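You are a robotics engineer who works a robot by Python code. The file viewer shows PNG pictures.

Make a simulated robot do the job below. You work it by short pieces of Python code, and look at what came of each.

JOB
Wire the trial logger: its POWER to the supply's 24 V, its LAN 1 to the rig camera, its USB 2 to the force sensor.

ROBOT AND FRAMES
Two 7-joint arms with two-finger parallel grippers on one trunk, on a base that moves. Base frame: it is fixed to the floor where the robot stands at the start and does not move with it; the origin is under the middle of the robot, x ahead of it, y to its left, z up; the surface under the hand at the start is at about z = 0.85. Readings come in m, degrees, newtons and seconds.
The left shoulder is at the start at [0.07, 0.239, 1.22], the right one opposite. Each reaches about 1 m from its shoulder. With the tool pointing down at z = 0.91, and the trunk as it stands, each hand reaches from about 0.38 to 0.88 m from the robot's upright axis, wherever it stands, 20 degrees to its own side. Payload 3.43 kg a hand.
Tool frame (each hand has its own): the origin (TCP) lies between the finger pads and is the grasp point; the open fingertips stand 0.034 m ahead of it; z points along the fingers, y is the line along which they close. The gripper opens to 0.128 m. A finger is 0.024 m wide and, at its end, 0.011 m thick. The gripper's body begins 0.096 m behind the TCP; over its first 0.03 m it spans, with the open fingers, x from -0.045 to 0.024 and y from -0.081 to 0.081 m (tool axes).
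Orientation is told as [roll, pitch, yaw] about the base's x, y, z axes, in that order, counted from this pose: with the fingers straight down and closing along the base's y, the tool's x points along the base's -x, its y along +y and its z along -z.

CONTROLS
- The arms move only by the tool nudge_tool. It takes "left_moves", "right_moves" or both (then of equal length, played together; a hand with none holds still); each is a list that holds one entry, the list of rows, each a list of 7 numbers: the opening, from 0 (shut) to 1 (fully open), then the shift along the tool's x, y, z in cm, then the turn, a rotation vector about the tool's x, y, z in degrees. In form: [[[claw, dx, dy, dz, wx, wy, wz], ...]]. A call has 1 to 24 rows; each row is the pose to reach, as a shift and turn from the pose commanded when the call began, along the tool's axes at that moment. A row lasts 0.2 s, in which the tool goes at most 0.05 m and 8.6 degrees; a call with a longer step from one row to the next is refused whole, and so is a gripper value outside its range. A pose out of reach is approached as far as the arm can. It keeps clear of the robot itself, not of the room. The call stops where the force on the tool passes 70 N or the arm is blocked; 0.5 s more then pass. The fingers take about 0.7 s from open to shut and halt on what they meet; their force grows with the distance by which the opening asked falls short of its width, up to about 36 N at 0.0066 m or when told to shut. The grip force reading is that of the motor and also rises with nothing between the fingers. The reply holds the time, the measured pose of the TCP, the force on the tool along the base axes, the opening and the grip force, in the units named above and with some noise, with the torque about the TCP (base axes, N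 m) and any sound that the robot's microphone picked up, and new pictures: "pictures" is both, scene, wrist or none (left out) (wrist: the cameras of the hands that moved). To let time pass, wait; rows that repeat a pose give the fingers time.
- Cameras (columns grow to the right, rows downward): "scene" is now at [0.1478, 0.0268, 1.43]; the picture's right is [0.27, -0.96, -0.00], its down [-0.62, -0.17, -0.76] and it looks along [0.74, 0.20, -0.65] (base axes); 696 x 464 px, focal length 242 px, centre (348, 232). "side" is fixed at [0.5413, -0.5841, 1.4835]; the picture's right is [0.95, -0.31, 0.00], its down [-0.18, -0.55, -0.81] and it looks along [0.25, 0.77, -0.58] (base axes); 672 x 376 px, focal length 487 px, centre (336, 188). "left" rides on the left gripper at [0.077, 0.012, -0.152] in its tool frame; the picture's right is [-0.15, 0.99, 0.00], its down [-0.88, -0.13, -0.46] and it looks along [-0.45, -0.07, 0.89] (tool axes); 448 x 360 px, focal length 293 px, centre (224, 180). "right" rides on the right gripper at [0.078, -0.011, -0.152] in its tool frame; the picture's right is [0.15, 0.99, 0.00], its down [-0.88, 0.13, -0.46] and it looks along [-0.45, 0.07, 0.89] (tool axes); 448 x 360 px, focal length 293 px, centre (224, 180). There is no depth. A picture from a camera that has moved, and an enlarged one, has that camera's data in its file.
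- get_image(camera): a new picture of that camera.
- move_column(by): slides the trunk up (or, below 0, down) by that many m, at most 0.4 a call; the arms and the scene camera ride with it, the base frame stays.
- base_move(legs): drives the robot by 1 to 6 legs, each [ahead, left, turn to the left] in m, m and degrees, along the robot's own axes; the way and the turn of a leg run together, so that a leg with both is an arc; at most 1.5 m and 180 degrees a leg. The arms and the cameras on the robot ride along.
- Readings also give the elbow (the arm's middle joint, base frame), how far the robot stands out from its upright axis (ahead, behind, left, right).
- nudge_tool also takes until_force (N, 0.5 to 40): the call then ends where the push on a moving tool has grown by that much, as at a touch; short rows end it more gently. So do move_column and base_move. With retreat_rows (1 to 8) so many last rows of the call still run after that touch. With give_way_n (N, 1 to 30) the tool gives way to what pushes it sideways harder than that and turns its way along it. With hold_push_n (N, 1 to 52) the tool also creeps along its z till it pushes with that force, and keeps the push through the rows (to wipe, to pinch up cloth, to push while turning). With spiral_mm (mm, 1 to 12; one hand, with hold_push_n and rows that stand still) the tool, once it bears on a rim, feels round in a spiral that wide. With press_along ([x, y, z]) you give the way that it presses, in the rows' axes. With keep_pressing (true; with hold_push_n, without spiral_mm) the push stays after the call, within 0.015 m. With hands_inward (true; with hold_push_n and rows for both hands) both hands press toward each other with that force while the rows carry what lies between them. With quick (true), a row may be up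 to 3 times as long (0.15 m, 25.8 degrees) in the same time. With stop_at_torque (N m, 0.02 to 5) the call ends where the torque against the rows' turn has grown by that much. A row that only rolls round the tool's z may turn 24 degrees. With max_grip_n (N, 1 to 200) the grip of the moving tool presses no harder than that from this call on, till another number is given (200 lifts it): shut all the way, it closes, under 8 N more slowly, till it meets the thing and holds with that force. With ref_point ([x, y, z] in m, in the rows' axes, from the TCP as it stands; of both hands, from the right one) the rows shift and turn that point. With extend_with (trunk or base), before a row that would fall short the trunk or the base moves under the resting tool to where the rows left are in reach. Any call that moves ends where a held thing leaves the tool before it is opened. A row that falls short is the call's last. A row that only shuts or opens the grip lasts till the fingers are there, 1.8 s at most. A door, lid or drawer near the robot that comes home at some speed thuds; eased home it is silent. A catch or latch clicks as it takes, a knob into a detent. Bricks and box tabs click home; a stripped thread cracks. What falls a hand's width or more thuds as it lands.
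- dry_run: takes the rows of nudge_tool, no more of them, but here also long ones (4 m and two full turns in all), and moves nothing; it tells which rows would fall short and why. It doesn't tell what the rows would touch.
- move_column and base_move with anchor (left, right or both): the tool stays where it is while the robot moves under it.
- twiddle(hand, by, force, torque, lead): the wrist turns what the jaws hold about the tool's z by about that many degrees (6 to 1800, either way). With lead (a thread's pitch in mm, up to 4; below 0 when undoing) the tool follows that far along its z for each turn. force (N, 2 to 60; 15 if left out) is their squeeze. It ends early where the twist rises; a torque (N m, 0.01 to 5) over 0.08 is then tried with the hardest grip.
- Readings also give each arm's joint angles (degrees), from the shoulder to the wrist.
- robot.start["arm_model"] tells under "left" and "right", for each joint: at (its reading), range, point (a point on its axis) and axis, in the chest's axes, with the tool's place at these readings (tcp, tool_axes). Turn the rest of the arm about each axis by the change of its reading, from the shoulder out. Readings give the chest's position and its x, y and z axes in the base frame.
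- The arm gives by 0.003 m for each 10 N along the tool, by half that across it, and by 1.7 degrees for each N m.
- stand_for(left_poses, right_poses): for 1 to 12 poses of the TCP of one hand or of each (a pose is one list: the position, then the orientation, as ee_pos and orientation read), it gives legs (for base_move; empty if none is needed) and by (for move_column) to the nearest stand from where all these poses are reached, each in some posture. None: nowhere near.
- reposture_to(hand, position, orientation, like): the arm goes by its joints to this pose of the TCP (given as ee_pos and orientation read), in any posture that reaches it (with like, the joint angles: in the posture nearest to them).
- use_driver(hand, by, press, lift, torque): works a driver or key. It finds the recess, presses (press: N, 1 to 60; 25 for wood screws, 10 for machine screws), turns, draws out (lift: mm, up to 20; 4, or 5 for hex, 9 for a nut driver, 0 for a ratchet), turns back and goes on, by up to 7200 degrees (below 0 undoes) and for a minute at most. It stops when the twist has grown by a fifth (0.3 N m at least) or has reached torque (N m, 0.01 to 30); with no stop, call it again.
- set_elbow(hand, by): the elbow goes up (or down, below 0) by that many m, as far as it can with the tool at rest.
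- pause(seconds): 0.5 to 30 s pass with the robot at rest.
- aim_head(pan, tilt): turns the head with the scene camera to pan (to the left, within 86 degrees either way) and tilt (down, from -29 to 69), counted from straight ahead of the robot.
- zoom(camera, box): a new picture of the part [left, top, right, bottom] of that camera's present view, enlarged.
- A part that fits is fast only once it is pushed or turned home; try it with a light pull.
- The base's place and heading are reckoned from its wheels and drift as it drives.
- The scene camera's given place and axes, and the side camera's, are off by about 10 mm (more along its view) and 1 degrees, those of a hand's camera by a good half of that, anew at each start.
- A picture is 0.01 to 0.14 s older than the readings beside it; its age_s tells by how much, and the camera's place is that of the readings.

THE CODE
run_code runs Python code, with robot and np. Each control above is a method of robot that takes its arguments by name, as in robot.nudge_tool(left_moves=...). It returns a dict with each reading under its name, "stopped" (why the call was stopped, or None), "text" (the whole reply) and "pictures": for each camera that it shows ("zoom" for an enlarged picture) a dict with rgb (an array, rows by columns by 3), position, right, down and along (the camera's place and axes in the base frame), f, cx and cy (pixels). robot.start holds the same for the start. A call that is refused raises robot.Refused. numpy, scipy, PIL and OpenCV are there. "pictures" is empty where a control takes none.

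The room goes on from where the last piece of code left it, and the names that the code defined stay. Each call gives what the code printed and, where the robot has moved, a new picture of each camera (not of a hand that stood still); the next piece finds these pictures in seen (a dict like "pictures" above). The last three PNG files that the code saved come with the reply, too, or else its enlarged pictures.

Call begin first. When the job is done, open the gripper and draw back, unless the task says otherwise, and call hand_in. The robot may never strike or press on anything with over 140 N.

Request:
begin()

```text
The code runs in /workdir/runs/start0.
t: 0.0
left_ee_pos: [0.4233, 0.3583, 1.1722]
left_orientation: [0.0, 0.0, 0.1]
left_force: [0.0, 0.4, 0.6]
left_ft_torque: [-0.01, 0.0, 0.0]
left_grip_width: 0.128
left_gripper_force: 0.1
left_joint angles: [-15.2, 126.2, 28.1, 125.8, 123.6, -77.0, 45.8]
left_elbow: [0.1649, 0.5761, 1.4669]
right_ee_pos: [0.5088, -0.1157, 1.1751]
right_orientation: [0.1, 0.2, 0.0]
right_force: [1.0, 1.1, -0.1]
right_ft_torque: [-0.01, 0.03, 0.03]
right_grip_width: 0.1281
right_gripper_force: 0.0
right_joint angles: [111.6, 32.2, -86.9, 111.3, -67.7, 96.7, -99.0]
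right_elbow: [0.422, -0.4383, 1.3651]
trunk travel left (down, up): [-0.7, 0.24]
robot x, y, heading: [-0.0007, -0.0018, 0.3]
stands out: [0.554, 0.299, 0.665, 0.507]
chest position: [0.004, 0.0024, 1.2196]
chest axes: [[1.0, 0.0, -0.0033], [0.0, 1.0, -0.0008], [0.0033, 0.0008, 1.0]]
head pan, tilt: [15.4, 40.0]
at 0 s; pictures: scene, right, left, side
```

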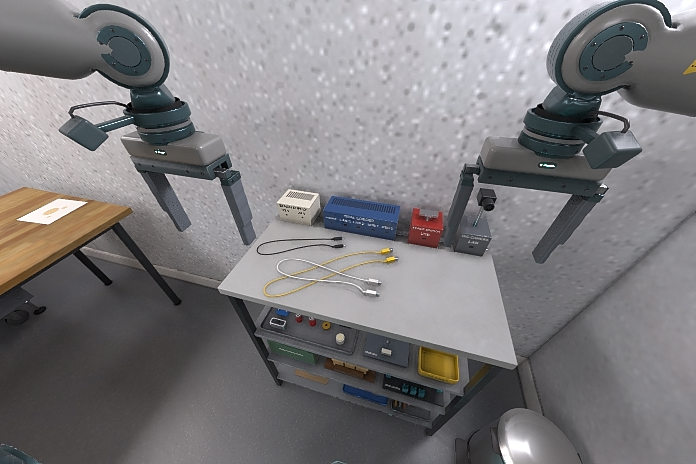

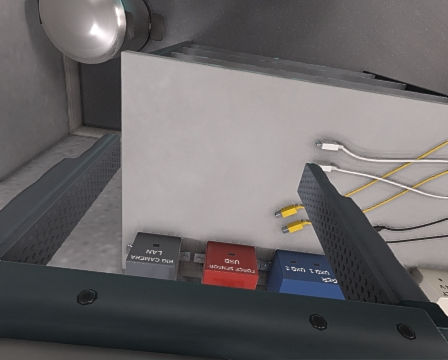

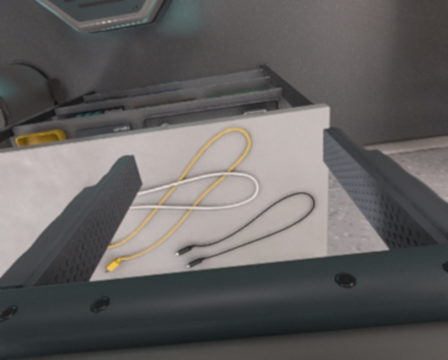

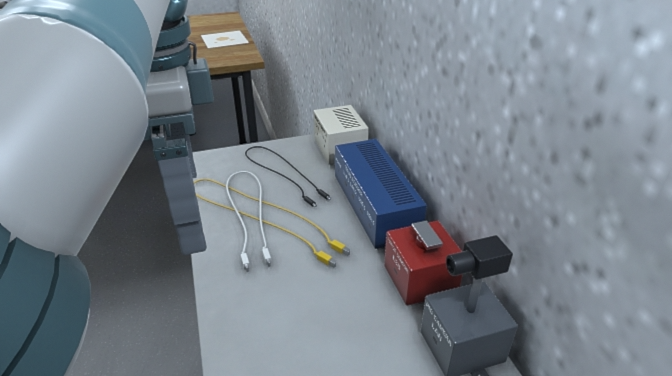

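```python
print(robot.start.keys())
print(robot.start['text'])
print(robot.start['arm_model'])
from PIL import Image
def save(p,name,scale=1):
    im=Image.fromarray(p['rgb'])
    if scale!=1: im=im.resize((int(im.width*scale),int(im.height*scale)),Image.LANCZOS)
    im.save(name)
r=robot.zoom(camera='scene',box=[265,175,410,265]); print(r['text']); z1=r['pictures']['zoom']; print({k:v for k,v in z1.items() if k!='rgb'}, z1['rgb'].shape); save(z1,'a.png')
r=robot.zoom(camera='scene',box=[385,175,510,265]); z2=r['pictures']['zoom']; save(z2,'b.png')
r=robot.zoom(camera='scene',box=[250,225,420,315]); z3=r['pictures']['zoom']; save(z3,'c.png')
```

```text
dict_keys(['stopped', 'text', 't', 'left_ee_pos', 'left_orientation', 'left_force', 'left_ft_torque', 'left_grip_width', 'left_gripper_force', 'left_joint angles', 'left_elbow', 'right_ee_pos', 'right_orientation', 'right_force', 'right_ft_torque', 'right_grip_width', 'right_gripper_force', 'right_joint angles', 'right_elbow', 'trunk travel left (down, up)', 'robot x, y, heading', 'stands out', 'chest position', 'chest axes', 'head pan, tilt', 'pictures', 'arm_model'])
t: 0.0
left_ee_pos: [0.4233, 0.3583, 1.1722]
left_orientation: [0.0, 0.0, 0.1]
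left_force: [0.0, 0.4, 0.6]
left_ft_torque: [-0.01, 0.0, 0.0]
left_grip_width: 0.128
left_gripper_force: 0.1
left_joint angles: [-15.2, 126.2, 28.1, 125.8, 123.6, -77.0, 45.8]
left_elbow: [0.1649, 0.5761, 1.4669]
right_ee_pos: [0.5088, -0.1157, 1.1751]
right_orientation: [0.1, 0.2, 0.0]
right_force: [1.0, 1.1, -0.1]
right_ft_torque: [-0.01, 0.03, 0.03]
right_grip_width: 0.1281
right_gripper_force: 0.0
right_joint angles: [111.6, 32.2, -86.9, 111.3, -67.7, 96.7, -99.0]
right_elbow: [0.422, -0.4383, 1.3651]
trunk travel left (down, up): [-0.7, 0.24]
robot x, y, heading: [-0.0007, -0.0018, 0.3]
stands out: [0.554, 0.299, 0.665, 0.507]
chest position: [0.004, 0.0024, 1.2196]
chest axes: [[1.0, 0.0, -0.0033], [0.0, 1.0, -0.0008], [0.0033, 0.0008, 1.0]]
head pan, tilt: [15.4, 40.0]
{'left': {'at': [-15.2, 126.16, 28.11, 125.77, 123.6, -77.03, 45.78], 'range': [[-66.0, 170.0], [-23.0, 147.0], [-147.0, 147.0], [2.0, 144.0], [-164.0, 164.0], [-115.0, 115.0], [-172.0, 172.0]], 'point': [[0.0659, 0.1623, 0.0007], [0.0659, 0.2384, 0.0008], [0.0856, 0.3421, 0.0741], [0.1625, 0.575, 0.2497], [0.2581, 0.516, 0.2437], [0.4142, 0.3564, 0.1931], [0.4145, 0.3564, 0.1381]], 'axis': [[0.0, -1.0, -0.0008], [0.9659, 0.0002, -0.2591], [-0.1529, -0.8069, -0.5706], [0.2706, 0.5211, -0.8094], [-0.6819, 0.6973, 0.221], [-0.7158, -0.6983, -0.0052], [-0.0063, -0.0011, 1.0]], 'slides': [False, False, False, False, False, False, False], 'tcp': [0.4156, 0.3566, -0.0429], 'tool_axes': [[-1.0, -0.0012, -0.0063], [-0.0012, 1.0, 0.0011], [0.0063, 0.0011, -1.0]]}, 'right': {'at': [111.57, 32.19, -86.87, 111.29, -67.68, 96.66, -99.04], 'range': [[-66.0, 170.0], [-23.0, 147.0], [-147.0, 147.0], [2.0, 144.0], [-164.0, 164.0], [-115.0, 115.0], [-172.0, 172.0]], 'point': [[0.0659, -0.1643, 0.0004], [0.0659, -0.2405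, 0.0004], [0.167, -0.3089, 0.0406], [0.4181, -0.4412, 0.1427], [0.4645, -0.3418, 0.1678], [0.5002, -0.1173, 0.1948], [0.5005, -0.1172, 0.1398]], 'axis': [[0.0, -1.0, -0.0008], [0.3706, 0.0008, -0.9288], [0.786, -0.533, 0.3132], [-0.3971, -0.0469, 0.9166], [0.156, 0.9807, 0.1178], [-0.9875, 0.1578, -0.0054], [0.0057, 0.001, -1.0]], 'slides': [False, False, False, False, False, False, False], 'tcp': [0.5015, -0.117, -0.0412], 'tool_axes': [[-1.0, 0.0006, -0.0057], [0.0006, 1.0, 0.001], [0.0057, 0.001, -1.0]]}}
4.80 times; it has an f, cx and cy of its own
{'position': array([0.1478, 0.0268, 1.43  ]), 'right': array([ 2.651e-01, -9.642e-01, -1.000e-04]), 'down': array([-0.6222, -0.171 , -0.764 ]), 'along': array([ 0.7367,  0.2026, -0.6452]), 'f': 1162.9, 'cx': 398.4, 'cy': 289.6, 'age_s': 0.031} (464, 696, 3)
at 0 s; pictures: a.png, b.png, c.png
```

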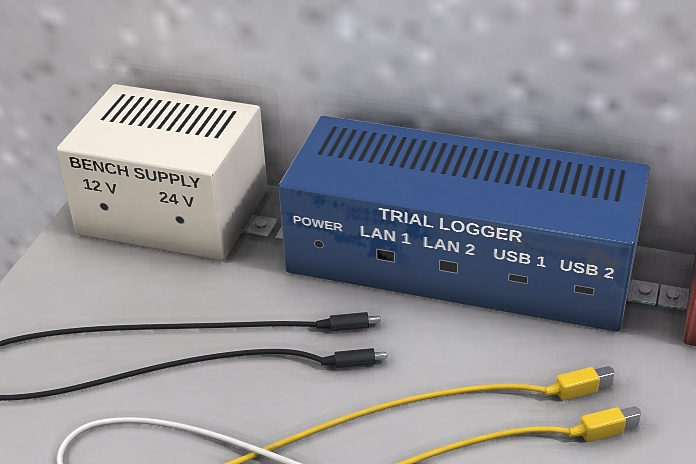

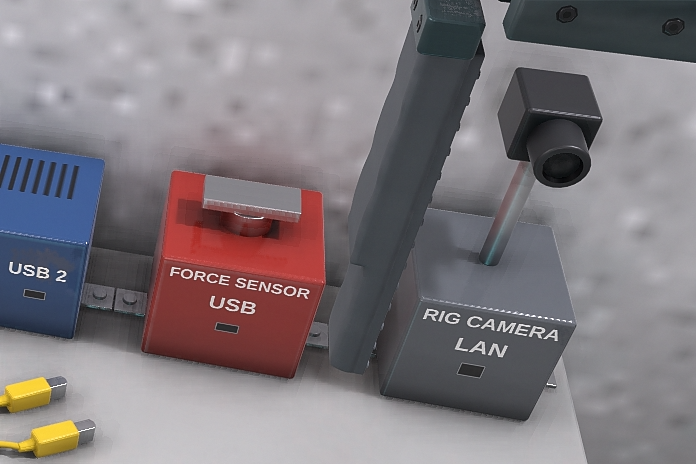

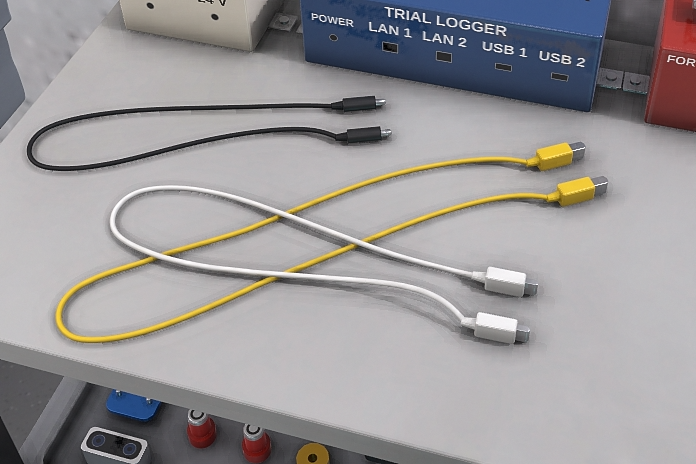

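```python
from scipy.spatial.transform import Rotation as Rot
np.set_printoptions(precision=4,suppress=True)
def ray(p,u,v):
    d=np.array(p['right'])*(u-p['cx'])/p['f']+np.array(p['down'])*(v-p['cy'])/p['f']+np.array(p['along'])
    return np.array(p['position'],float),d/np.linalg.norm(d)
def onz(p,u,v,z):
    o,d=ray(p,u,v); return o+d*(z-o[2])/d[2]
def proj(p,X):
    d=np.array(X)-np.array(p['position']); w=d@np.array(p['along'])
    return np.array([p['cx']+p['f']*(d@np.array(p['right']))/w,p['cy']+p['f']*(d@np.array(p['down']))/w])
def tri(obs):
    A=np.zeros((3,3));b=np.zeros(3)
    for p,u,v in obs:
        o,d=ray(p,u,v);M=np.eye(3)-np.outer(d,d);A+=M;b+=M@o
    X=np.linalg.solve(A,b)
    return X,[proj(p,X)-[u,v] for p,u,v in obs]
for n,(u,v) in dict(sup_l=(78,235),sup_r=(222,260),log_l=(287,272),log_r=(620,331),blk1=(350,321),blk2=(355,358),y1=(578,384),y2=(604,424)).items(): print(n,onz(z1,u,v,0.85))
for n,(u,v) in dict(fs_l=(142,352),fs_r=(295,378),cam_l=(380,394),cam_r=(528,421)).items(): print(n,onz(z2,u,v,0.85))
for n,(u,v) in dict(w1=(505,281),w2=(496,327)).items(): print(n,onz(z3,u,v,0.855))
S=robot.start['pictures']
for u,v in [(219,288),(516,366)]: print(onz(S['scene'],u,v,0.85))
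r=robot.zoom(camera='side',box=[230,170,370,280]); s1=r['pictures']['zoom']; save(s1,'a.png')
r=robot.zoom(camera='right',box=[260,125,410,245]); s2=r['pictures']['zoom']; save(s2,'b.png')
r=robot.zoom(camera='scene',box=[320,230,410,300]); s3=r['pictures']['zoom']; save(s3,'c.png')
```

```text
sup_l [0.8074 0.4802 0.85  ]
sup_r [0.8081 0.3542 0.85  ]
log_l [0.8075 0.2992 0.85  ]
log_r [0.8077 0.0378 0.85  ]
blk1 [0.7653 0.2342 0.85  ]
blk2 [0.7279 0.2189 0.85  ]
y1 [0.7441 0.0594 0.85  ]
y2 [0.7105 0.0366 0.85  ]
fs_l [ 0.8063 -0.0093  0.85  ]
fs_r [ 0.8075 -0.1097  0.85  ]
cam_l [ 0.8066 -0.1635  0.85  ]
cam_r [ 0.806  -0.2538  0.85  ]
w1 [0.6034 0.0744 0.855 ]
w2 [0.5627 0.0729 0.855 ]
[0.4667 0.5042 0.85  ]
[ 0.4609 -0.2777  0.85  ]
at 0 s; pictures: a.png, b.png, c.png
```

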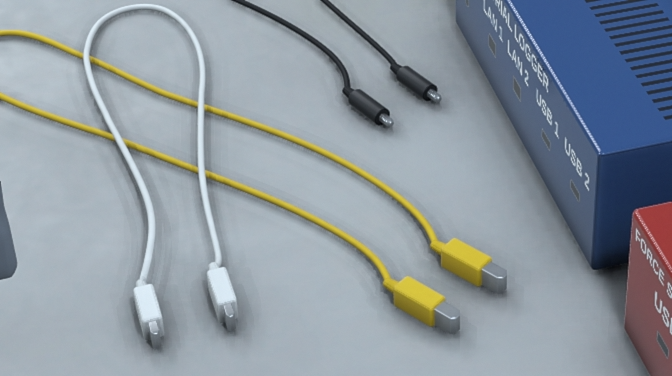

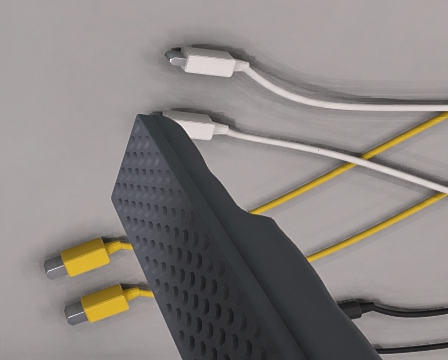

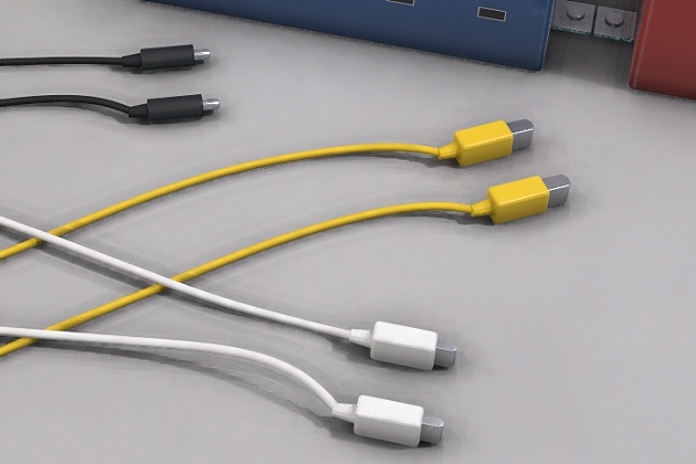

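```python
r=robot.aim_head(pan=0,tilt=66); print(r['text']); p=r['pictures']['scene']; save(p,'a.png',1.5)
```

```text
t: 1.3
left_ee_pos: [0.4232, 0.3584, 1.172]
left_orientation: [-0.1, 0.1, 0.1]
left_force: [-0.2, -0.1, -0.4]
left_ft_torque: [0.02, 0.01, 0.03]
left_grip_width: 0.128
left_gripper_force: 0.0
left_joint angles: [-15.2, 126.1, 28.1, 125.8, 123.6, -77.0, 45.7]
left_elbow: [0.1649, 0.5761, 1.4669]
right_ee_pos: [0.5099, -0.115, 1.1747]
right_orientation: [0.0, 0.2, 0.0]
right_force: [0.4, 0.4, -0.2]
right_ft_torque: [0.01, 0.02, -0.02]
right_grip_width: 0.1281
right_gripper_force: 0.1
right_joint angles: [111.6, 32.2, -86.9, 111.1, -67.7, 96.8, -99.2]
right_elbow: [0.422, -0.4383, 1.3651]
trunk travel left (down, up): [-0.7, 0.24]
robot x, y, heading: [-0.0007, -0.0018, 0.3]
stands out: [0.555, 0.299, 0.665, 0.506]
chest position: [0.004, 0.0024, 1.2196]
chest axes: [[1.0, 0.0, -0.0033], [0.0, 1.0, -0.0008], [0.0033, 0.0008, 1.0]]
head pan, tilt: [-0.1, 66.0]
at 1 s; pictures: scene, side, a.png
```

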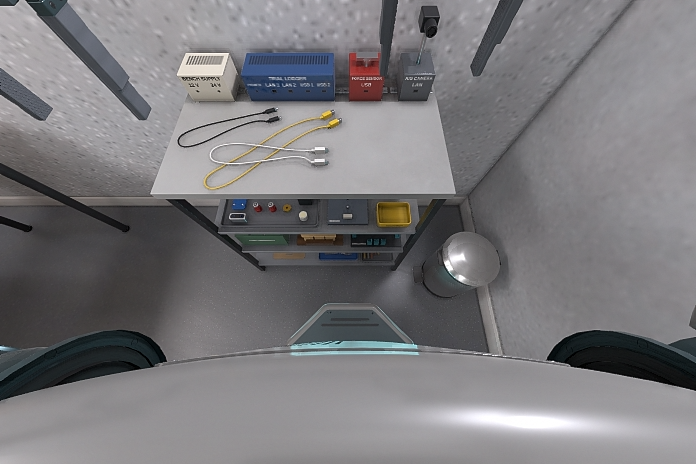

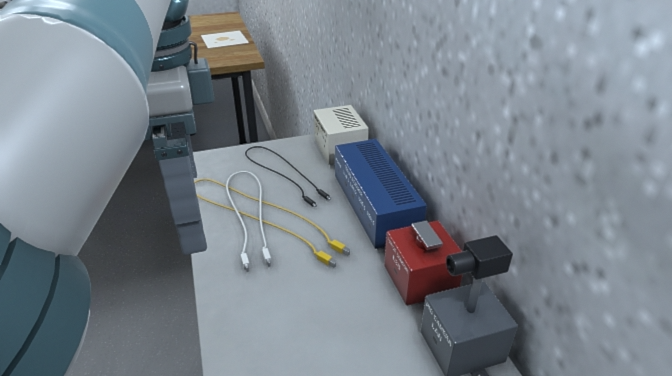

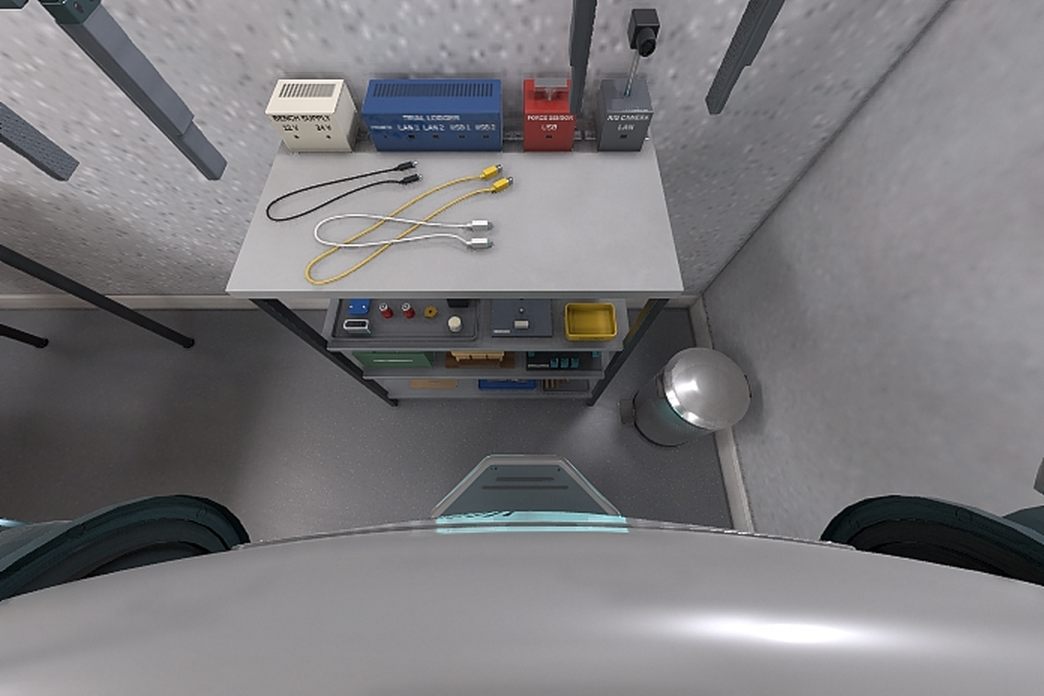

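```python
for n,(u,v,z) in dict(basefront=(350,303,0.25),basefront0=(350,303,0.1),leg=(264,270,0),leg2=(393,270,0),bin=(440,295,0),wall=(490,350,0),edge=(300,194,0.85)).items(): print(n,onz(p,u,v,z))
for hand,poses in [('left',[[0.79,0.39,0.91,0,0,0],[0.79,0.27,0.91,0,0,0],[0.76,0.23,0.89,0,0,90],[0.76,0.23,0.89,0,0,-90]]),('right',[[0.79,-0.21,0.91,0,0,0],[0.79,0.22,0.91,0,0,0],[0.56,0.07,0.89,0,0,-90]])]:
    for ps in poses:
        r=robot.stand_for(**{hand+'_poses':[ps]}); print(hand,ps,r['text'])
```

```text
basefront [ 0.2703 -0.0091  0.25  ]
basefront0 [ 0.29   -0.0105  0.1   ]
leg [0.4913 0.493  0.    ]
leg2 [ 0.4906 -0.2649  0.    ]
bin [ 0.3463 -0.5189  0.    ]
wall [ 0.067  -0.7346  0.    ]
edge [0.469  0.1265 0.85  ]
left [0.79, 0.39, 0.91, 0, 0, 0] legs: [[0.15, 0.0, 0.0]]
by: 0.0
left [0.79, 0.27, 0.91, 0, 0, 0] legs: [[0.15, 0.0, 0.0]]
by: 0.0
left [0.76, 0.23, 0.89, 0, 0, 90] legs: [[0.075, 0.0, 0.0]]
by: -0.1
left [0.76, 0.23, 0.89, 0, 0, -90] legs: [[0.075, 0.0, 0.0]]
by: -0.1
right [0.79, -0.21, 0.91, 0, 0, 0] legs: [[0.15, 0.0, 0.0]]
by: 0.0
right [0.79, 0.22, 0.91, 0, 0, 0] legs: [[0.15, 0.15, 0.0], [0.0, 0.0, 15.0]]
by: 0.0
right [0.56, 0.07, 0.89, 0, 0, -90] legs: []
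by: 0.0
at 1 s; pictures: scene, side
```

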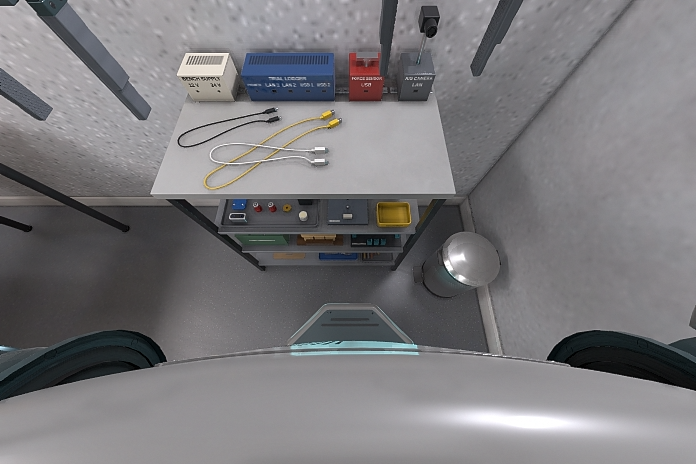

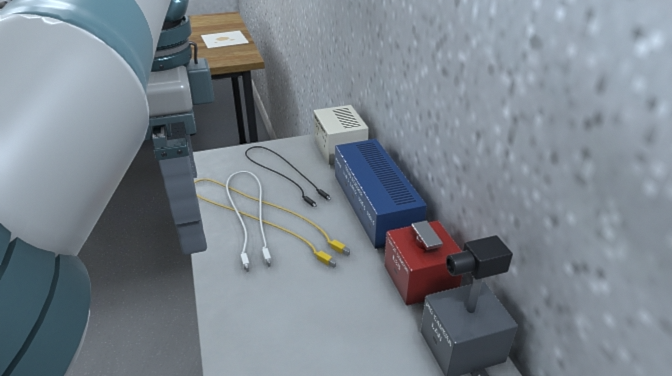

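```python
r=robot.base_move(legs=[[0.13,0.10,0]]); print(r['text'])
r=robot.aim_head(pan=0,tilt=48); last=r
```

```text
t: 3.5
left_ee_pos: [0.5522, 0.457, 1.1731]
left_orientation: [-0.1, 0.0, 0.2]
left_force: [0.4, 0.0, 0.1]
left_ft_torque: [0.01, -0.03, -0.01]
left_grip_width: 0.128
left_gripper_force: 0.0
left_joint angles: [-15.2, 126.1, 28.1, 125.8, 123.6, -77.1, 45.8]
left_elbow: [0.2939, 0.6708, 1.468]
right_ee_pos: [0.6377, -0.0154, 1.1753]
right_orientation: [0.0, 0.2, 0.1]
right_force: [-0.4, -0.1, -0.9]
right_ft_torque: [-0.01, 0.02, 0.02]
right_grip_width: 0.1281
right_gripper_force: 0.1
right_joint angles: [111.6, 32.1, -86.9, 111.3, -67.6, 96.7, -99.0]
right_elbow: [0.5516, -0.3414, 1.3607]
trunk travel left (down, up): [-0.7, 0.24]
robot x, y, heading: [0.1308, 0.0957, -0.0]
stands out: [0.554, 0.299, 0.665, 0.507]
chest position: [0.1333, 0.0981, 1.2197]
chest axes: [[1.0, 0.0022, -0.0028], [-0.0022, 1.0, -0.0005], [0.0028, 0.0005, 1.0]]
head pan, tilt: [-0.1, 66.0]
at 5 s; pictures: scene, right, left, side
```

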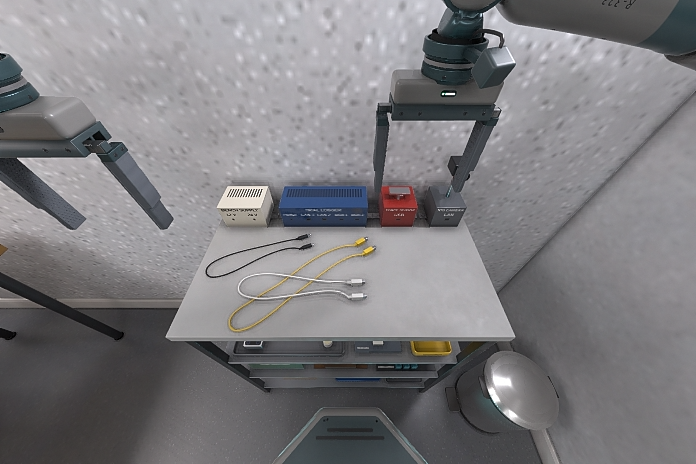

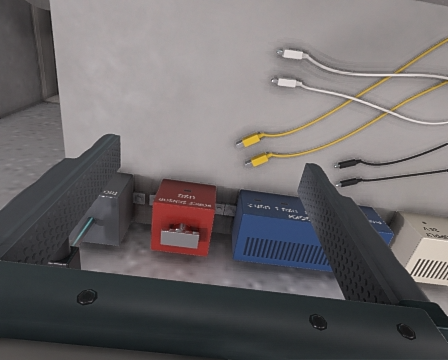

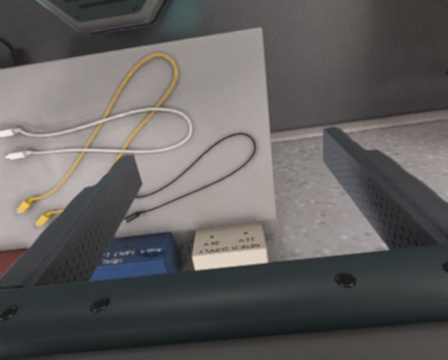

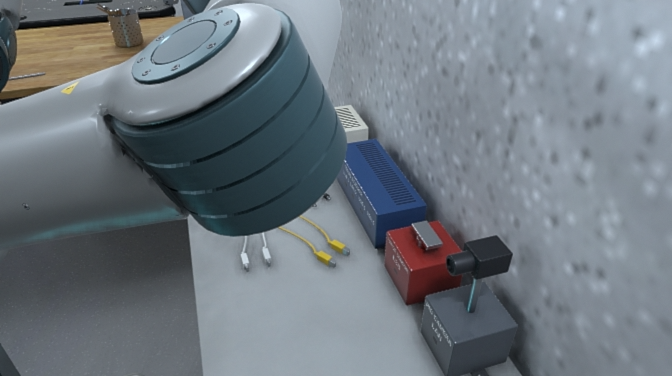

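```python
R0=np.diag([-1.,1,-1])
def RM(rpy): return Rot.from_euler('xyz',rpy,degrees=True).as_matrix()@R0
def RPY(R): return Rot.from_matrix(R@R0.T).as_euler('xyz',degrees=True)
def pose(h,r=None):
    r=r or last
    return np.array(r[h+'_ee_pos'],float),RM(r[h+'_orientation'])
claw={'left':1.0,'right':1.0}
def brief(r,h):
    print(h,'t',r['t'],'pos',r[h+'_ee_pos'],'ori',r[h+'_orientation'],'F',r[h+'_force'],'T',r[h+'_ft_torque'],'w',r[h+'_grip_width'],'gf',r[h+'_gripper_force'],'stop',r['stopped'])
def extra(r):
    ks=[k for k in r.keys()]
    for l in r['text'].split('\n'):
        if l.split(':')[0] not in robot.start: print('  >>',l)
def mkrows(h,pos,R,c,step=0.03,rstep=6,hold=0):
    p0,Rr=pose(h)
    d=Rr.T@(np.array(pos)-p0); w=Rot.from_matrix(Rr.T@R).as_rotvec(degrees=True)
    n=int(max(1,np.ceil(np.linalg.norm(d)/step),np.ceil(np.linalg.norm(w)/rstep)))
    rows=[[c,*(d*100*(i+1)/n),*(w*(i+1)/n)] for i in range(n)]
    rows+= [rows[-1]]*hold
    return [[float(x) for x in rw] for rw in rows]
def nudge(h,rows,**kw):
    global last
    r=robot.nudge_tool(**{h+'_moves':[rows]},**kw); last=r; claw[h]=rows[-1][0]; return r
def goto(h,pos=None,rpy=None,c=None,step=0.03,rstep=6,hold=0,v=True,**kw):
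    p0,Rr=pose(h)
    pos=p0 if pos is None else np.array(pos,float)
    R=Rr if rpy is None else (RM(rpy) if np.ndim(rpy)==1 else rpy)
    c=claw[h] if c is None else c
    for k in range(5):
        rows=mkrows(h,pos,R,c,step,rstep,hold)
        r=nudge(h,rows[:24],**kw)
        if len(rows)<=24 or r['stopped']: break
    if v: brief(r,h); extra(r)
    return r
def dry(h,pos,rpy):
    rows=mkrows(h,pos,RM(rpy),claw[h],0.05,8)
    if len(rows)>24: rows=[rows[int(i)] for i in np.linspace(0,len(rows)-1,24)]
    r=robot.dry_run(**{h+'_moves':[rows]}); print(r['text'])
def shot(cam,box=None):
    if box is None: r=robot.get_image(camera=cam); return r['pictures'][cam]
    r=robot.zoom(camera=cam,box=[int(round(b)) for b in box]); return r['pictures']['zoom']
dry('right',[0.70,0.14,0.98],[0,-40,0])
dry('right',[0.70,-0.14,0.98],[0,-40,0])
dry('right',[0.79,0.39,0.92],[0,-20,0])
dry('right',[0.79,0.22,0.92],[0,-20,0])
dry('left',[0.79,0.39,0.92],[0,-20,0])
```

```text
every row is in reach
every row is in reach
right hand would fall short: row 11 (row 11: joint 2 at its end (1 is at the shoulder); short by 0.018 m and 1.0 degrees; no clear posture reaches the last pose from here; it does with the base 0.1 m ahead and 0.0 to the left; it does with the tool turned by [14.0, 0.0, 5.0] degrees about the base axes; with extend_with the robot looks for a place from which the rows are in reach)
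every row is in reach
every row is in reach
at 5 s; pictures: scene, side
```

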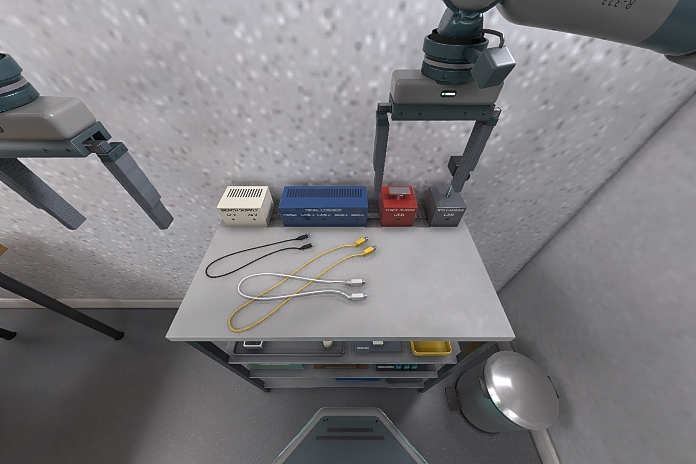

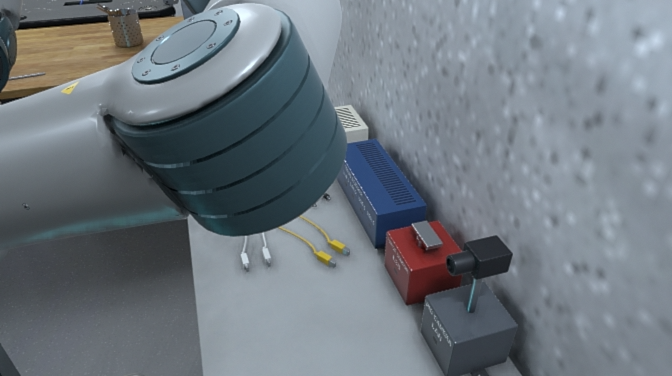

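```python
r=goto('right',[0.72,0.12,0.96],[0,-40,0]); print(r['right_joint angles'],r['right_elbow'])
V={}
def view(name,h='right',box=None):
    p=shot(h,box); p['tcp']=pose(h); V[name]=p; return p
p=view('A'); save(p,'a.png',2)
```

```text
right t 8.0 pos [0.7199, 0.1186, 0.9615] ori [0.3, -40.0, -0.2] F [-0.4, -0.1, -0.4] T [-0.04, 0.01, -0.01] w 0.1281 gf 0.0 stop None
  >> right joints allow a turn about the tool's z of: [280.0, -140.0]
[94.4, 12.3, -107.5, 119.0, -132.5, 87.6, -66.5] [0.6265, -0.2023, 1.2451]
at 8 s; pictures: scene, right, side, a.png
```

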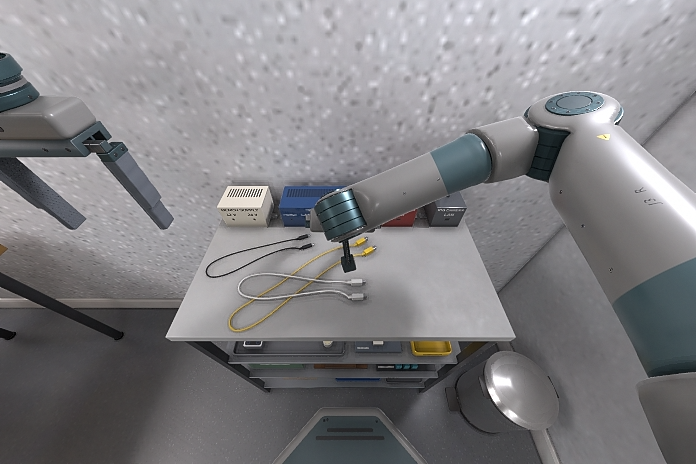

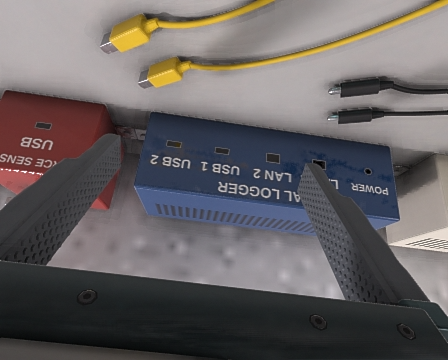

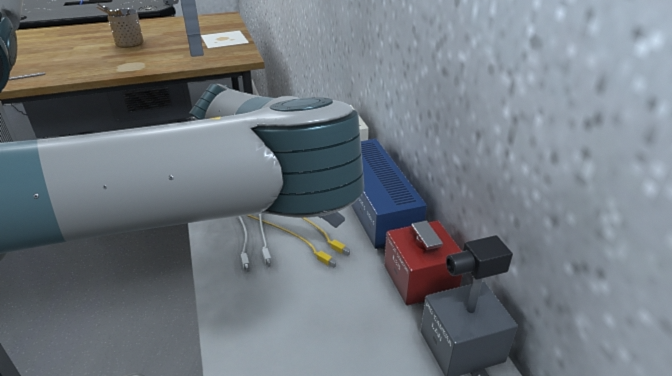

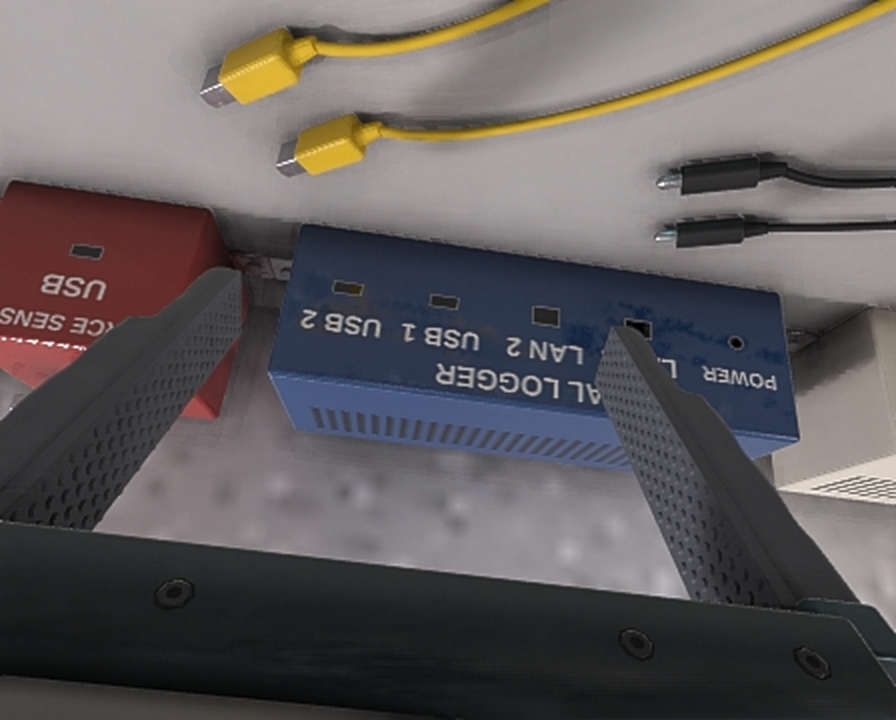

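```python
p=view('A1',box=[155,115,240,183]); save(p,'a.png',2)
p=view('A2',box=[255,125,385,229]); save(p,'b.png',2)
p=view('A3',box=[90,5,200,93]); save(p,'c.png',2)
print({k:v for k,v in p.items() if k!='rgb'})
```

```text
{'position': array([0.5617, 0.109 , 1.028 ]), 'right': array([-0.1085,  0.99  , -0.0903]), 'down': array([0.3829, 0.1255, 0.9152]), 'along': array([ 0.9174,  0.0648, -0.3927]), 'f': 1191.6, 'cx': 545.7, 'cy': 713.5, 'age_s': 0.048, 'tcp': (array([0.7199, 0.1186, 0.9615]), array([[-0.766 ,  0.0001,  0.6428],
       [ 0.0027,  1.    ,  0.003 ],
       [-0.6428,  0.004 , -0.766 ]]))}
at 8 s; pictures: a.png, b.png, c.png
```

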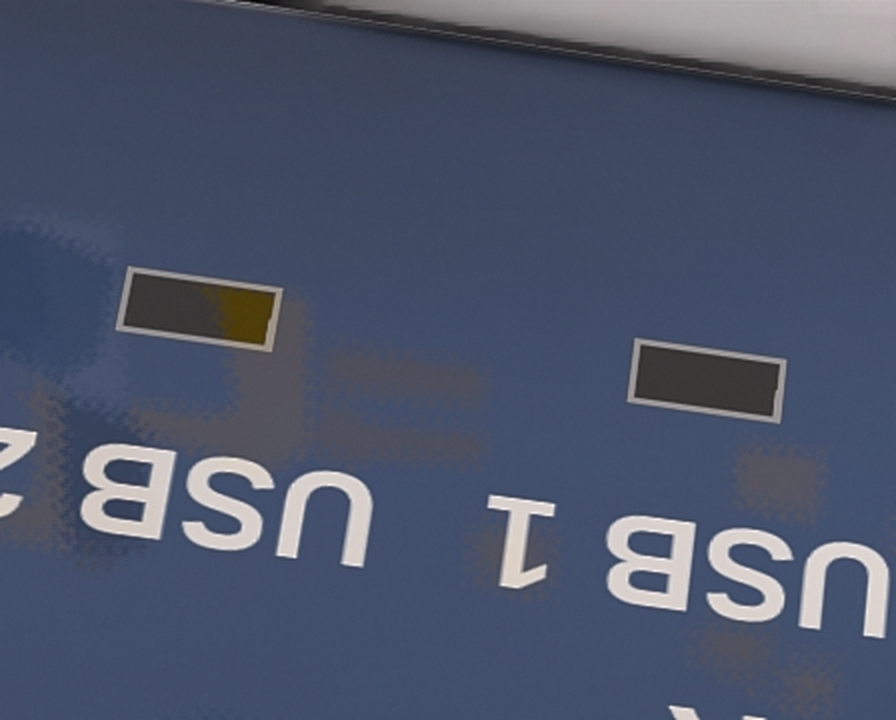

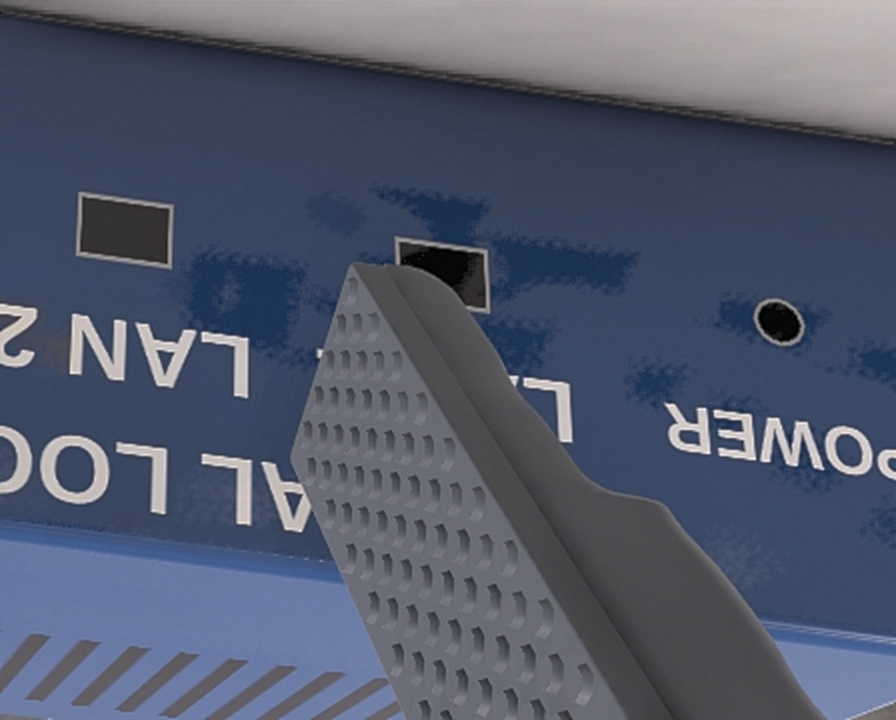

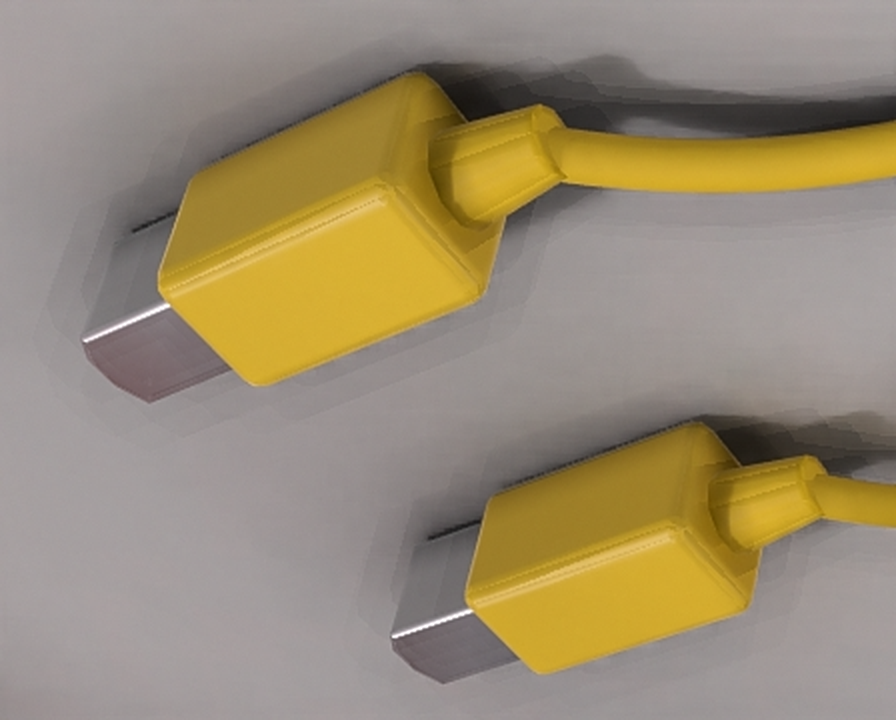

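```python
import cv2
def onx(p,u,v,x):
    o,d=ray(p,u,v); return o+d*(x-o[0])/d[0]
XF=0.807
ports={'USB2':onx(V['A1'],199/2,309/2,XF),'USB1':onx(V['A1'],707/2,380/2,XF),'LAN2':onx(V['A2'],125/2,230/2,XF),'LAN1':onx(V['A2'],443/2,275/2,XF),'POWER':onx(V['A2'],779/2,322/2,XF),'FS':onx(V['A'],87/2,251/2,XF)}
for k,v in ports.items(): print(k,v)
def projN(p,X):
    d=X-np.array(p['position']); w=d@np.array(p['along'])
    return np.stack([p['cx']+p['f']*(d@np.array(p['right']))/w,p['cy']+p['f']*(d@np.array(p['down']))/w],-1)
def rect(p,C,a,b,half=(0.02,0.015),res=0.0001):
    # image: columns along a, rows along b
    us=np.arange(-half[0],half[0],res); vs=np.arange(-half[1],half[1],res)
    X=np.array(C)+us[None,:,None]*np.array(a)+vs[:,None,None]*np.array(b)
    uv=projN(p,X).astype(np.float32)-0.5
    return cv2.remap(np.ascontiguousarray(p['rgb']),uv[...,0],uv[...,1],cv2.INTER_LINEAR),X
def zoomat(h,X,w=76,full=None):
    full=full or shot(h)
    u,v=proj(full,X); H,W=full['rgb'].shape[:2]; hh=w*H/W
    if not(5<u<W-5 and 5<v<H-5): return None
    l=np.clip(u-w/2,0,W-w); t=np.clip(v-hh/2,0,H-hh)
    p=shot(h,[l,t,l+w,t+hh]); 
    if h in('left','right'): p['tcp']=pose(h)
    return p
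def findport(p,C):
    im,X=rect(p,C,[0,-1,0],[0,0,-1])
    g=im.astype(float).mean(2); g=cv2.GaussianBlur(g,(0,0),1.5)
    mn=cv2.GaussianBlur(im.astype(float).min(2),(0,0),1.5)
    best=None
    for th in (110,100,90,120,130,80,70,140):
        m=(mn>th).astype(np.uint8)
        cs,hi=cv2.findContours(m,cv2.RETR_CCOMP,cv2.CHAIN_APPROX_NONE)
        for c,hh in zip(cs,hi[0] if hi is not None else []):
            if hh[3]<0: continue
            A=cv2.contourArea(c)
            if A<1500 or A>15000: continue
            if A/cv2.contourArea(cv2.convexHull(c))<0.93: continue
            M=cv2.moments(c); cx,cy=M['m10']/M['m00'],M['m01']/M['m00']
            x,y,w,h_=cv2.boundingRect(c)
            best=(cx,cy,w,h_); break
        if best: break
    if best is None: return None,im
    cx,cy,w,h_=best
    P=X[0,0]+np.array([0,-cx*1e-4,-cy*1e-4])
    im=im.copy(); cv2.drawMarker(im,(int(cx),int(cy)),(0,255,0),cv2.MARKER_CROSS,20,1)
    return (P,w/10,h_/10),im
OBS=[]
def survey(h,names,tag):
    full=shot(h); ims=[]
    for n in names:
        p=zoomat(h,ports[n],full=full)
        if p is None: continue
        f,im=findport(p,ports[n]); ims.append(cv2.resize(im,(200,150)))
        if f: 
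            OBS.append((h,tag,n,p,proj(p,f[0]))); print(tag,n,f)
        else: print(tag,n,'none')
    return ims
def sheet(ims,name,cols=5):
    ims=list(ims)
    while len(ims)%cols: ims.append(np.zeros_like(ims[0]))
    Image.fromarray(np.vstack([np.hstack(ims[i:i+cols]) for i in range(0,len(ims),cols)])).save(name)
ims=survey('right',list(ports),'A')
goto('right',[0.74,0.19,0.96],[0,-25,0]); ims+=survey('right',list(ports),'B')
goto('right',[0.74,0.06,0.96],[0,-25,0]); ims+=survey('right',list(ports),'C')
sheet(ims,'a.png')
```

```text
USB2 [0.807  0.0758 0.893 ]
USB1 [0.807  0.1218 0.8933]
LAN2 [0.807  0.1715 0.8938]
LAN1 [0.807  0.2173 0.8942]
POWER [0.807  0.2667 0.8946]
FS [ 0.807  -0.044   0.8917]
A USB2 (array([0.807 , 0.0759, 0.893 ]), 13.1, 5.8)
A USB1 (array([0.807 , 0.1218, 0.8934]), 13.0, 5.8)
A LAN2 (array([0.807 , 0.1714, 0.8938]), 12.7, 9.0)
A LAN1 none
A POWER (array([0.807 , 0.2668, 0.8946]), 6.8, 6.7)
A FS (array([ 0.807 , -0.044 ,  0.8919]), 13.3, 6.1)
right t 9.2 pos [0.7393, 0.1902, 0.9591] ori [-0.3, -25.2, 0.0] F [-0.4, -0.2, 0.2] T [0.01, 0.03, -0.02] w 0.1281 gf 0.0 stop None
  >> right joints allow a turn about the tool's z of: [280.0, -100.0]
B USB2 none
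B USB1 (array([0.807 , 0.1249, 0.8945]), 13.0, 5.8)
B LAN2 (array([0.807 , 0.1742, 0.8949]), 12.8, 9.0)
B LAN1 (array([0.807 , 0.2196, 0.8952]), 12.6, 8.9)
B POWER none
right t 11.3 pos [0.7424, 0.0584, 0.9594] ori [-0.3, -24.7, 0.3] F [-0.4, 0.2, 0.5] T [0.04, 0.02, 0.01] w 0.1281 gf 0.2 stop None
  >> right joints allow a turn about the tool's z of: [280.0, -100.0]
C USB2 (array([0.807 , 0.0719, 0.8951]), 12.9, 5.7)
C USB1 (array([0.807 , 0.1171, 0.8954]), 12.9, 5.8)
C LAN2 (array([0.807 , 0.1697, 0.8951]), 7.1, 8.7)
C LAN1 (array([0.807 , 0.2111, 0.8962]), 12.5, 8.9)
C POWER (array([0.807 , 0.2599, 0.8964]), 6.5, 6.5)
C FS none
at 11 s; pictures: scene, right, side, a.png
```

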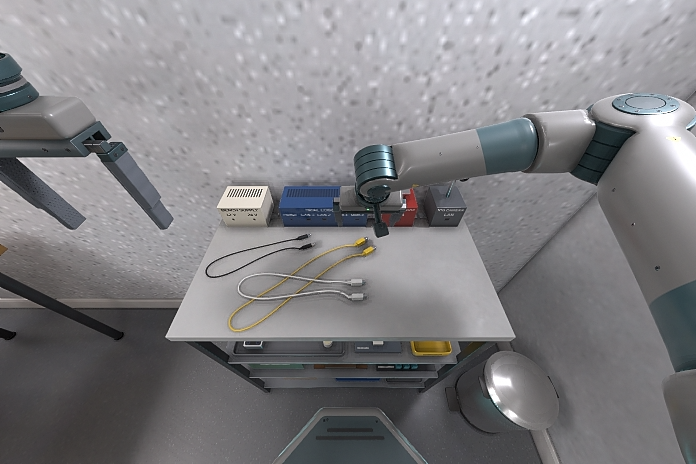

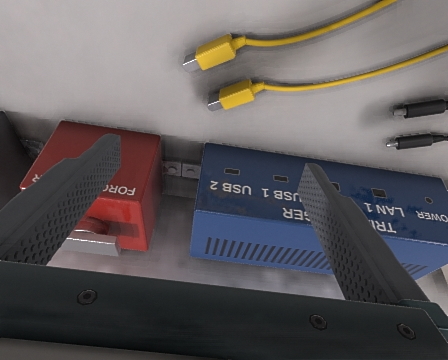

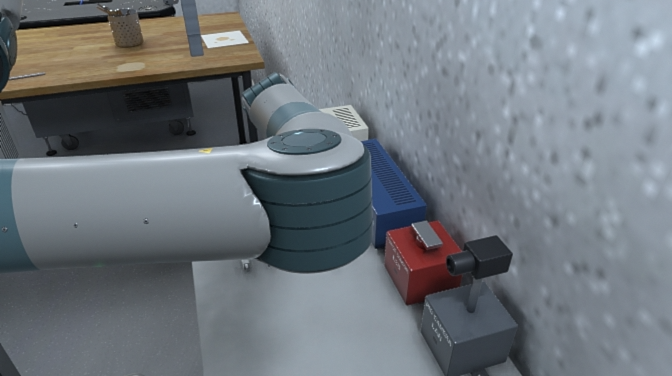

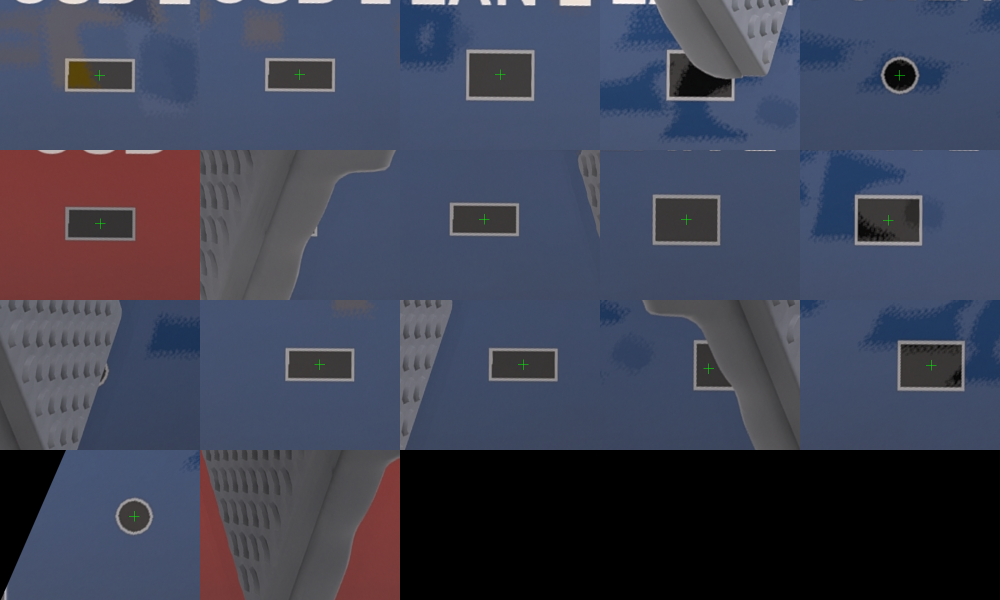

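```python
OBS=[o for o in OBS if not(o[1]=='C' and o[2]=='LAN2')]
ports['CAM']=np.array([0.807,-0.2,0.892])
ims=[]
for tag,pos,rpy in [('D',[0.72,-0.10,0.96],[0,-35,0]),('E',[0.66,-0.12,0.98],[0,-35,-20]),('F',[0.70,0.0,0.95],[0,-35,25]),('G',[0.75,0.10,0.97],[0,-8,0]),('H',[0.73,0.14,0.96],[0,-30,-30]),('I',[0.65,0.15,1.02],[0,-20,10])]:
    r=goto('right',pos,rpy,hold=2); ims+=survey('right',list(ports),tag)
sheet(ims,'a.png',6)
```

```text
right t 13.2 pos [0.7193, -0.0999, 0.9603] ori [0.3, -35.0, 0.1] F [-0.5, 0.2, 0.4] T [-0.01, 0.0, 0.01] w 0.1281 gf 0.0 stop None
  >> left_mean force: [0.1, 0.11, -0.36]
  >> right_mean force: [-0.37, -0.2, 0.26]
  >> right joints allow a turn about the tool's z of: [300.0, -110.0]
D USB2 (array([0.807 , 0.0647, 0.8964]), 13.0, 5.8)
D USB1 (array([0.807 , 0.1102, 0.8967]), 12.9, 5.7)
D FS (array([ 0.807 , -0.0538,  0.8957]), 13.0, 5.9)
D CAM (array([ 0.807 , -0.1898,  0.8943]), 4.0, 8.7)
right t 15.2 pos [0.6596, -0.1191, 0.9801] ori [-0.1, -35.5, -20.1] F [-0.7, 0.8, 0.0] T [0.04, -0.01, -0.01] w 0.1281 gf 0.1 stop None
  >> left_mean force: [0.1, 0.2, 0.0]
  >> right_mean force: [-0.23, -0.22, -0.17]
  >> right joints allow a turn about the tool's z of: [250.0, -130.0]
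E FS none
E CAM (array([ 0.807 , -0.1976,  0.891 ]), 13.3, 9.4)
right t 17.4 pos [0.6986, -0.0008, 0.9512] ori [0.1, -34.8, 24.9] F [0.3, 0.5, -0.2] T [0.03, 0.0, -0.01] w 0.1281 gf 0.1 stop None
  >> left_mean force: [0.08, 0.11, -0.12]
  >> right_mean force: [0.11, 0.38, -0.28]
  >> right joints allow a turn about the tool's z of: [330.0, -110.0]
F USB2 (array([0.807 , 0.0687, 0.8965]), 12.9, 5.8)
F USB1 (array([0.807 , 0.1137, 0.8967]), 13.0, 5.8)
F LAN2 (array([0.807 , 0.1623, 0.897 ]), 12.7, 8.9)
F LAN1 none
F POWER none
F FS (array([ 0.807 , -0.044 ,  0.8957]), 4.3, 5.6)
right t 19.4 pos [0.7518, 0.1009, 0.9694] ori [0.1, -8.1, -0.3] F [-0.5, -1.5, -0.1] T [0.0, -0.03, -0.01] w 0.1281 gf 0.0 stop None
  >> left_mean force: [0.07, -0.28, -0.04]
  >> right_mean force: [0.22, -0.02, 0.11]
  >> right joints allow a turn about the tool's z of: [270.0, -70.0]
G USB2 (array([0.807 , 0.0751, 0.8978]), 13.1, 6.0)
G USB1 (array([0.807 , 0.1197, 0.8981]), 12.9, 5.9)
G LAN2 (array([0.807 , 0.1679, 0.8984]), 12.6, 9.1)
G LAN1 none
G POWER (array([0.807 , 0.2603, 0.8989]), 6.6, 6.5)
G FS (array([ 0.807 , -0.0431,  0.897 ]), 10.2, 5.7)
right t 21.5 pos [0.7283, 0.141, 0.9603] ori [0.1, -29.7, -29.9] F [0.7, 0.2, -0.3] T [-0.01, 0.0, 0.0] w 0.1281 gf 0.0 stop None
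  >> left_mean force: [0.22, 0.1, 0.07]
  >> right_mean force: [0.05, 0.01, -0.35]
  >> right joints allow a turn about the tool's z of: [230.0, -120.0]
H USB2 (array([0.807 , 0.0751, 0.8915]), 13.2, 5.9)
H USB1 (array([0.807 , 0.1215, 0.892 ]), 13.2, 6.0)
H LAN2 (array([0.807 , 0.1717, 0.8925]), 13.0, 9.2)
H LAN1 (array([0.807 , 0.2179, 0.893 ]), 12.9, 9.0)
H POWER (array([0.807 , 0.2679, 0.8935]), 6.7, 6.5)
H FS (array([ 0.807 , -0.0443,  0.8903]), 11.2, 5.5)
H CAM none
right t 23.6 pos [0.6506, 0.149, 1.0181] ori [-0.2, -20.0, 10.3] F [0.7, -0.3, -0.1] T [-0.01, -0.02, 0.01] w 0.1281 gf 0.1 stop None
  >> left_mean force: [0.27, 0.33, -0.46]
  >> right_mean force: [-0.19, -0.26, 0.25]
  >> right joints allow a turn about the tool's z of: [260.0, -90.0]
I USB2 (array([0.807 , 0.0772, 0.8961]), 13.2, 6.0)
I USB1 (array([0.807 , 0.123 , 0.8964]), 13.2, 6.0)
I LAN2 (array([0.807 , 0.1725, 0.8967]), 13.0, 9.3)
I LAN1 (array([0.807 , 0.2182, 0.897 ]), 12.9, 9.2)
I POWER (array([0.807 , 0.2676, 0.8972]), 6.8, 6.7)
I FS (array([ 0.807 , -0.0422,  0.8954]), 13.3, 6.0)
at 24 s; pictures: scene, right, side, a.png
```

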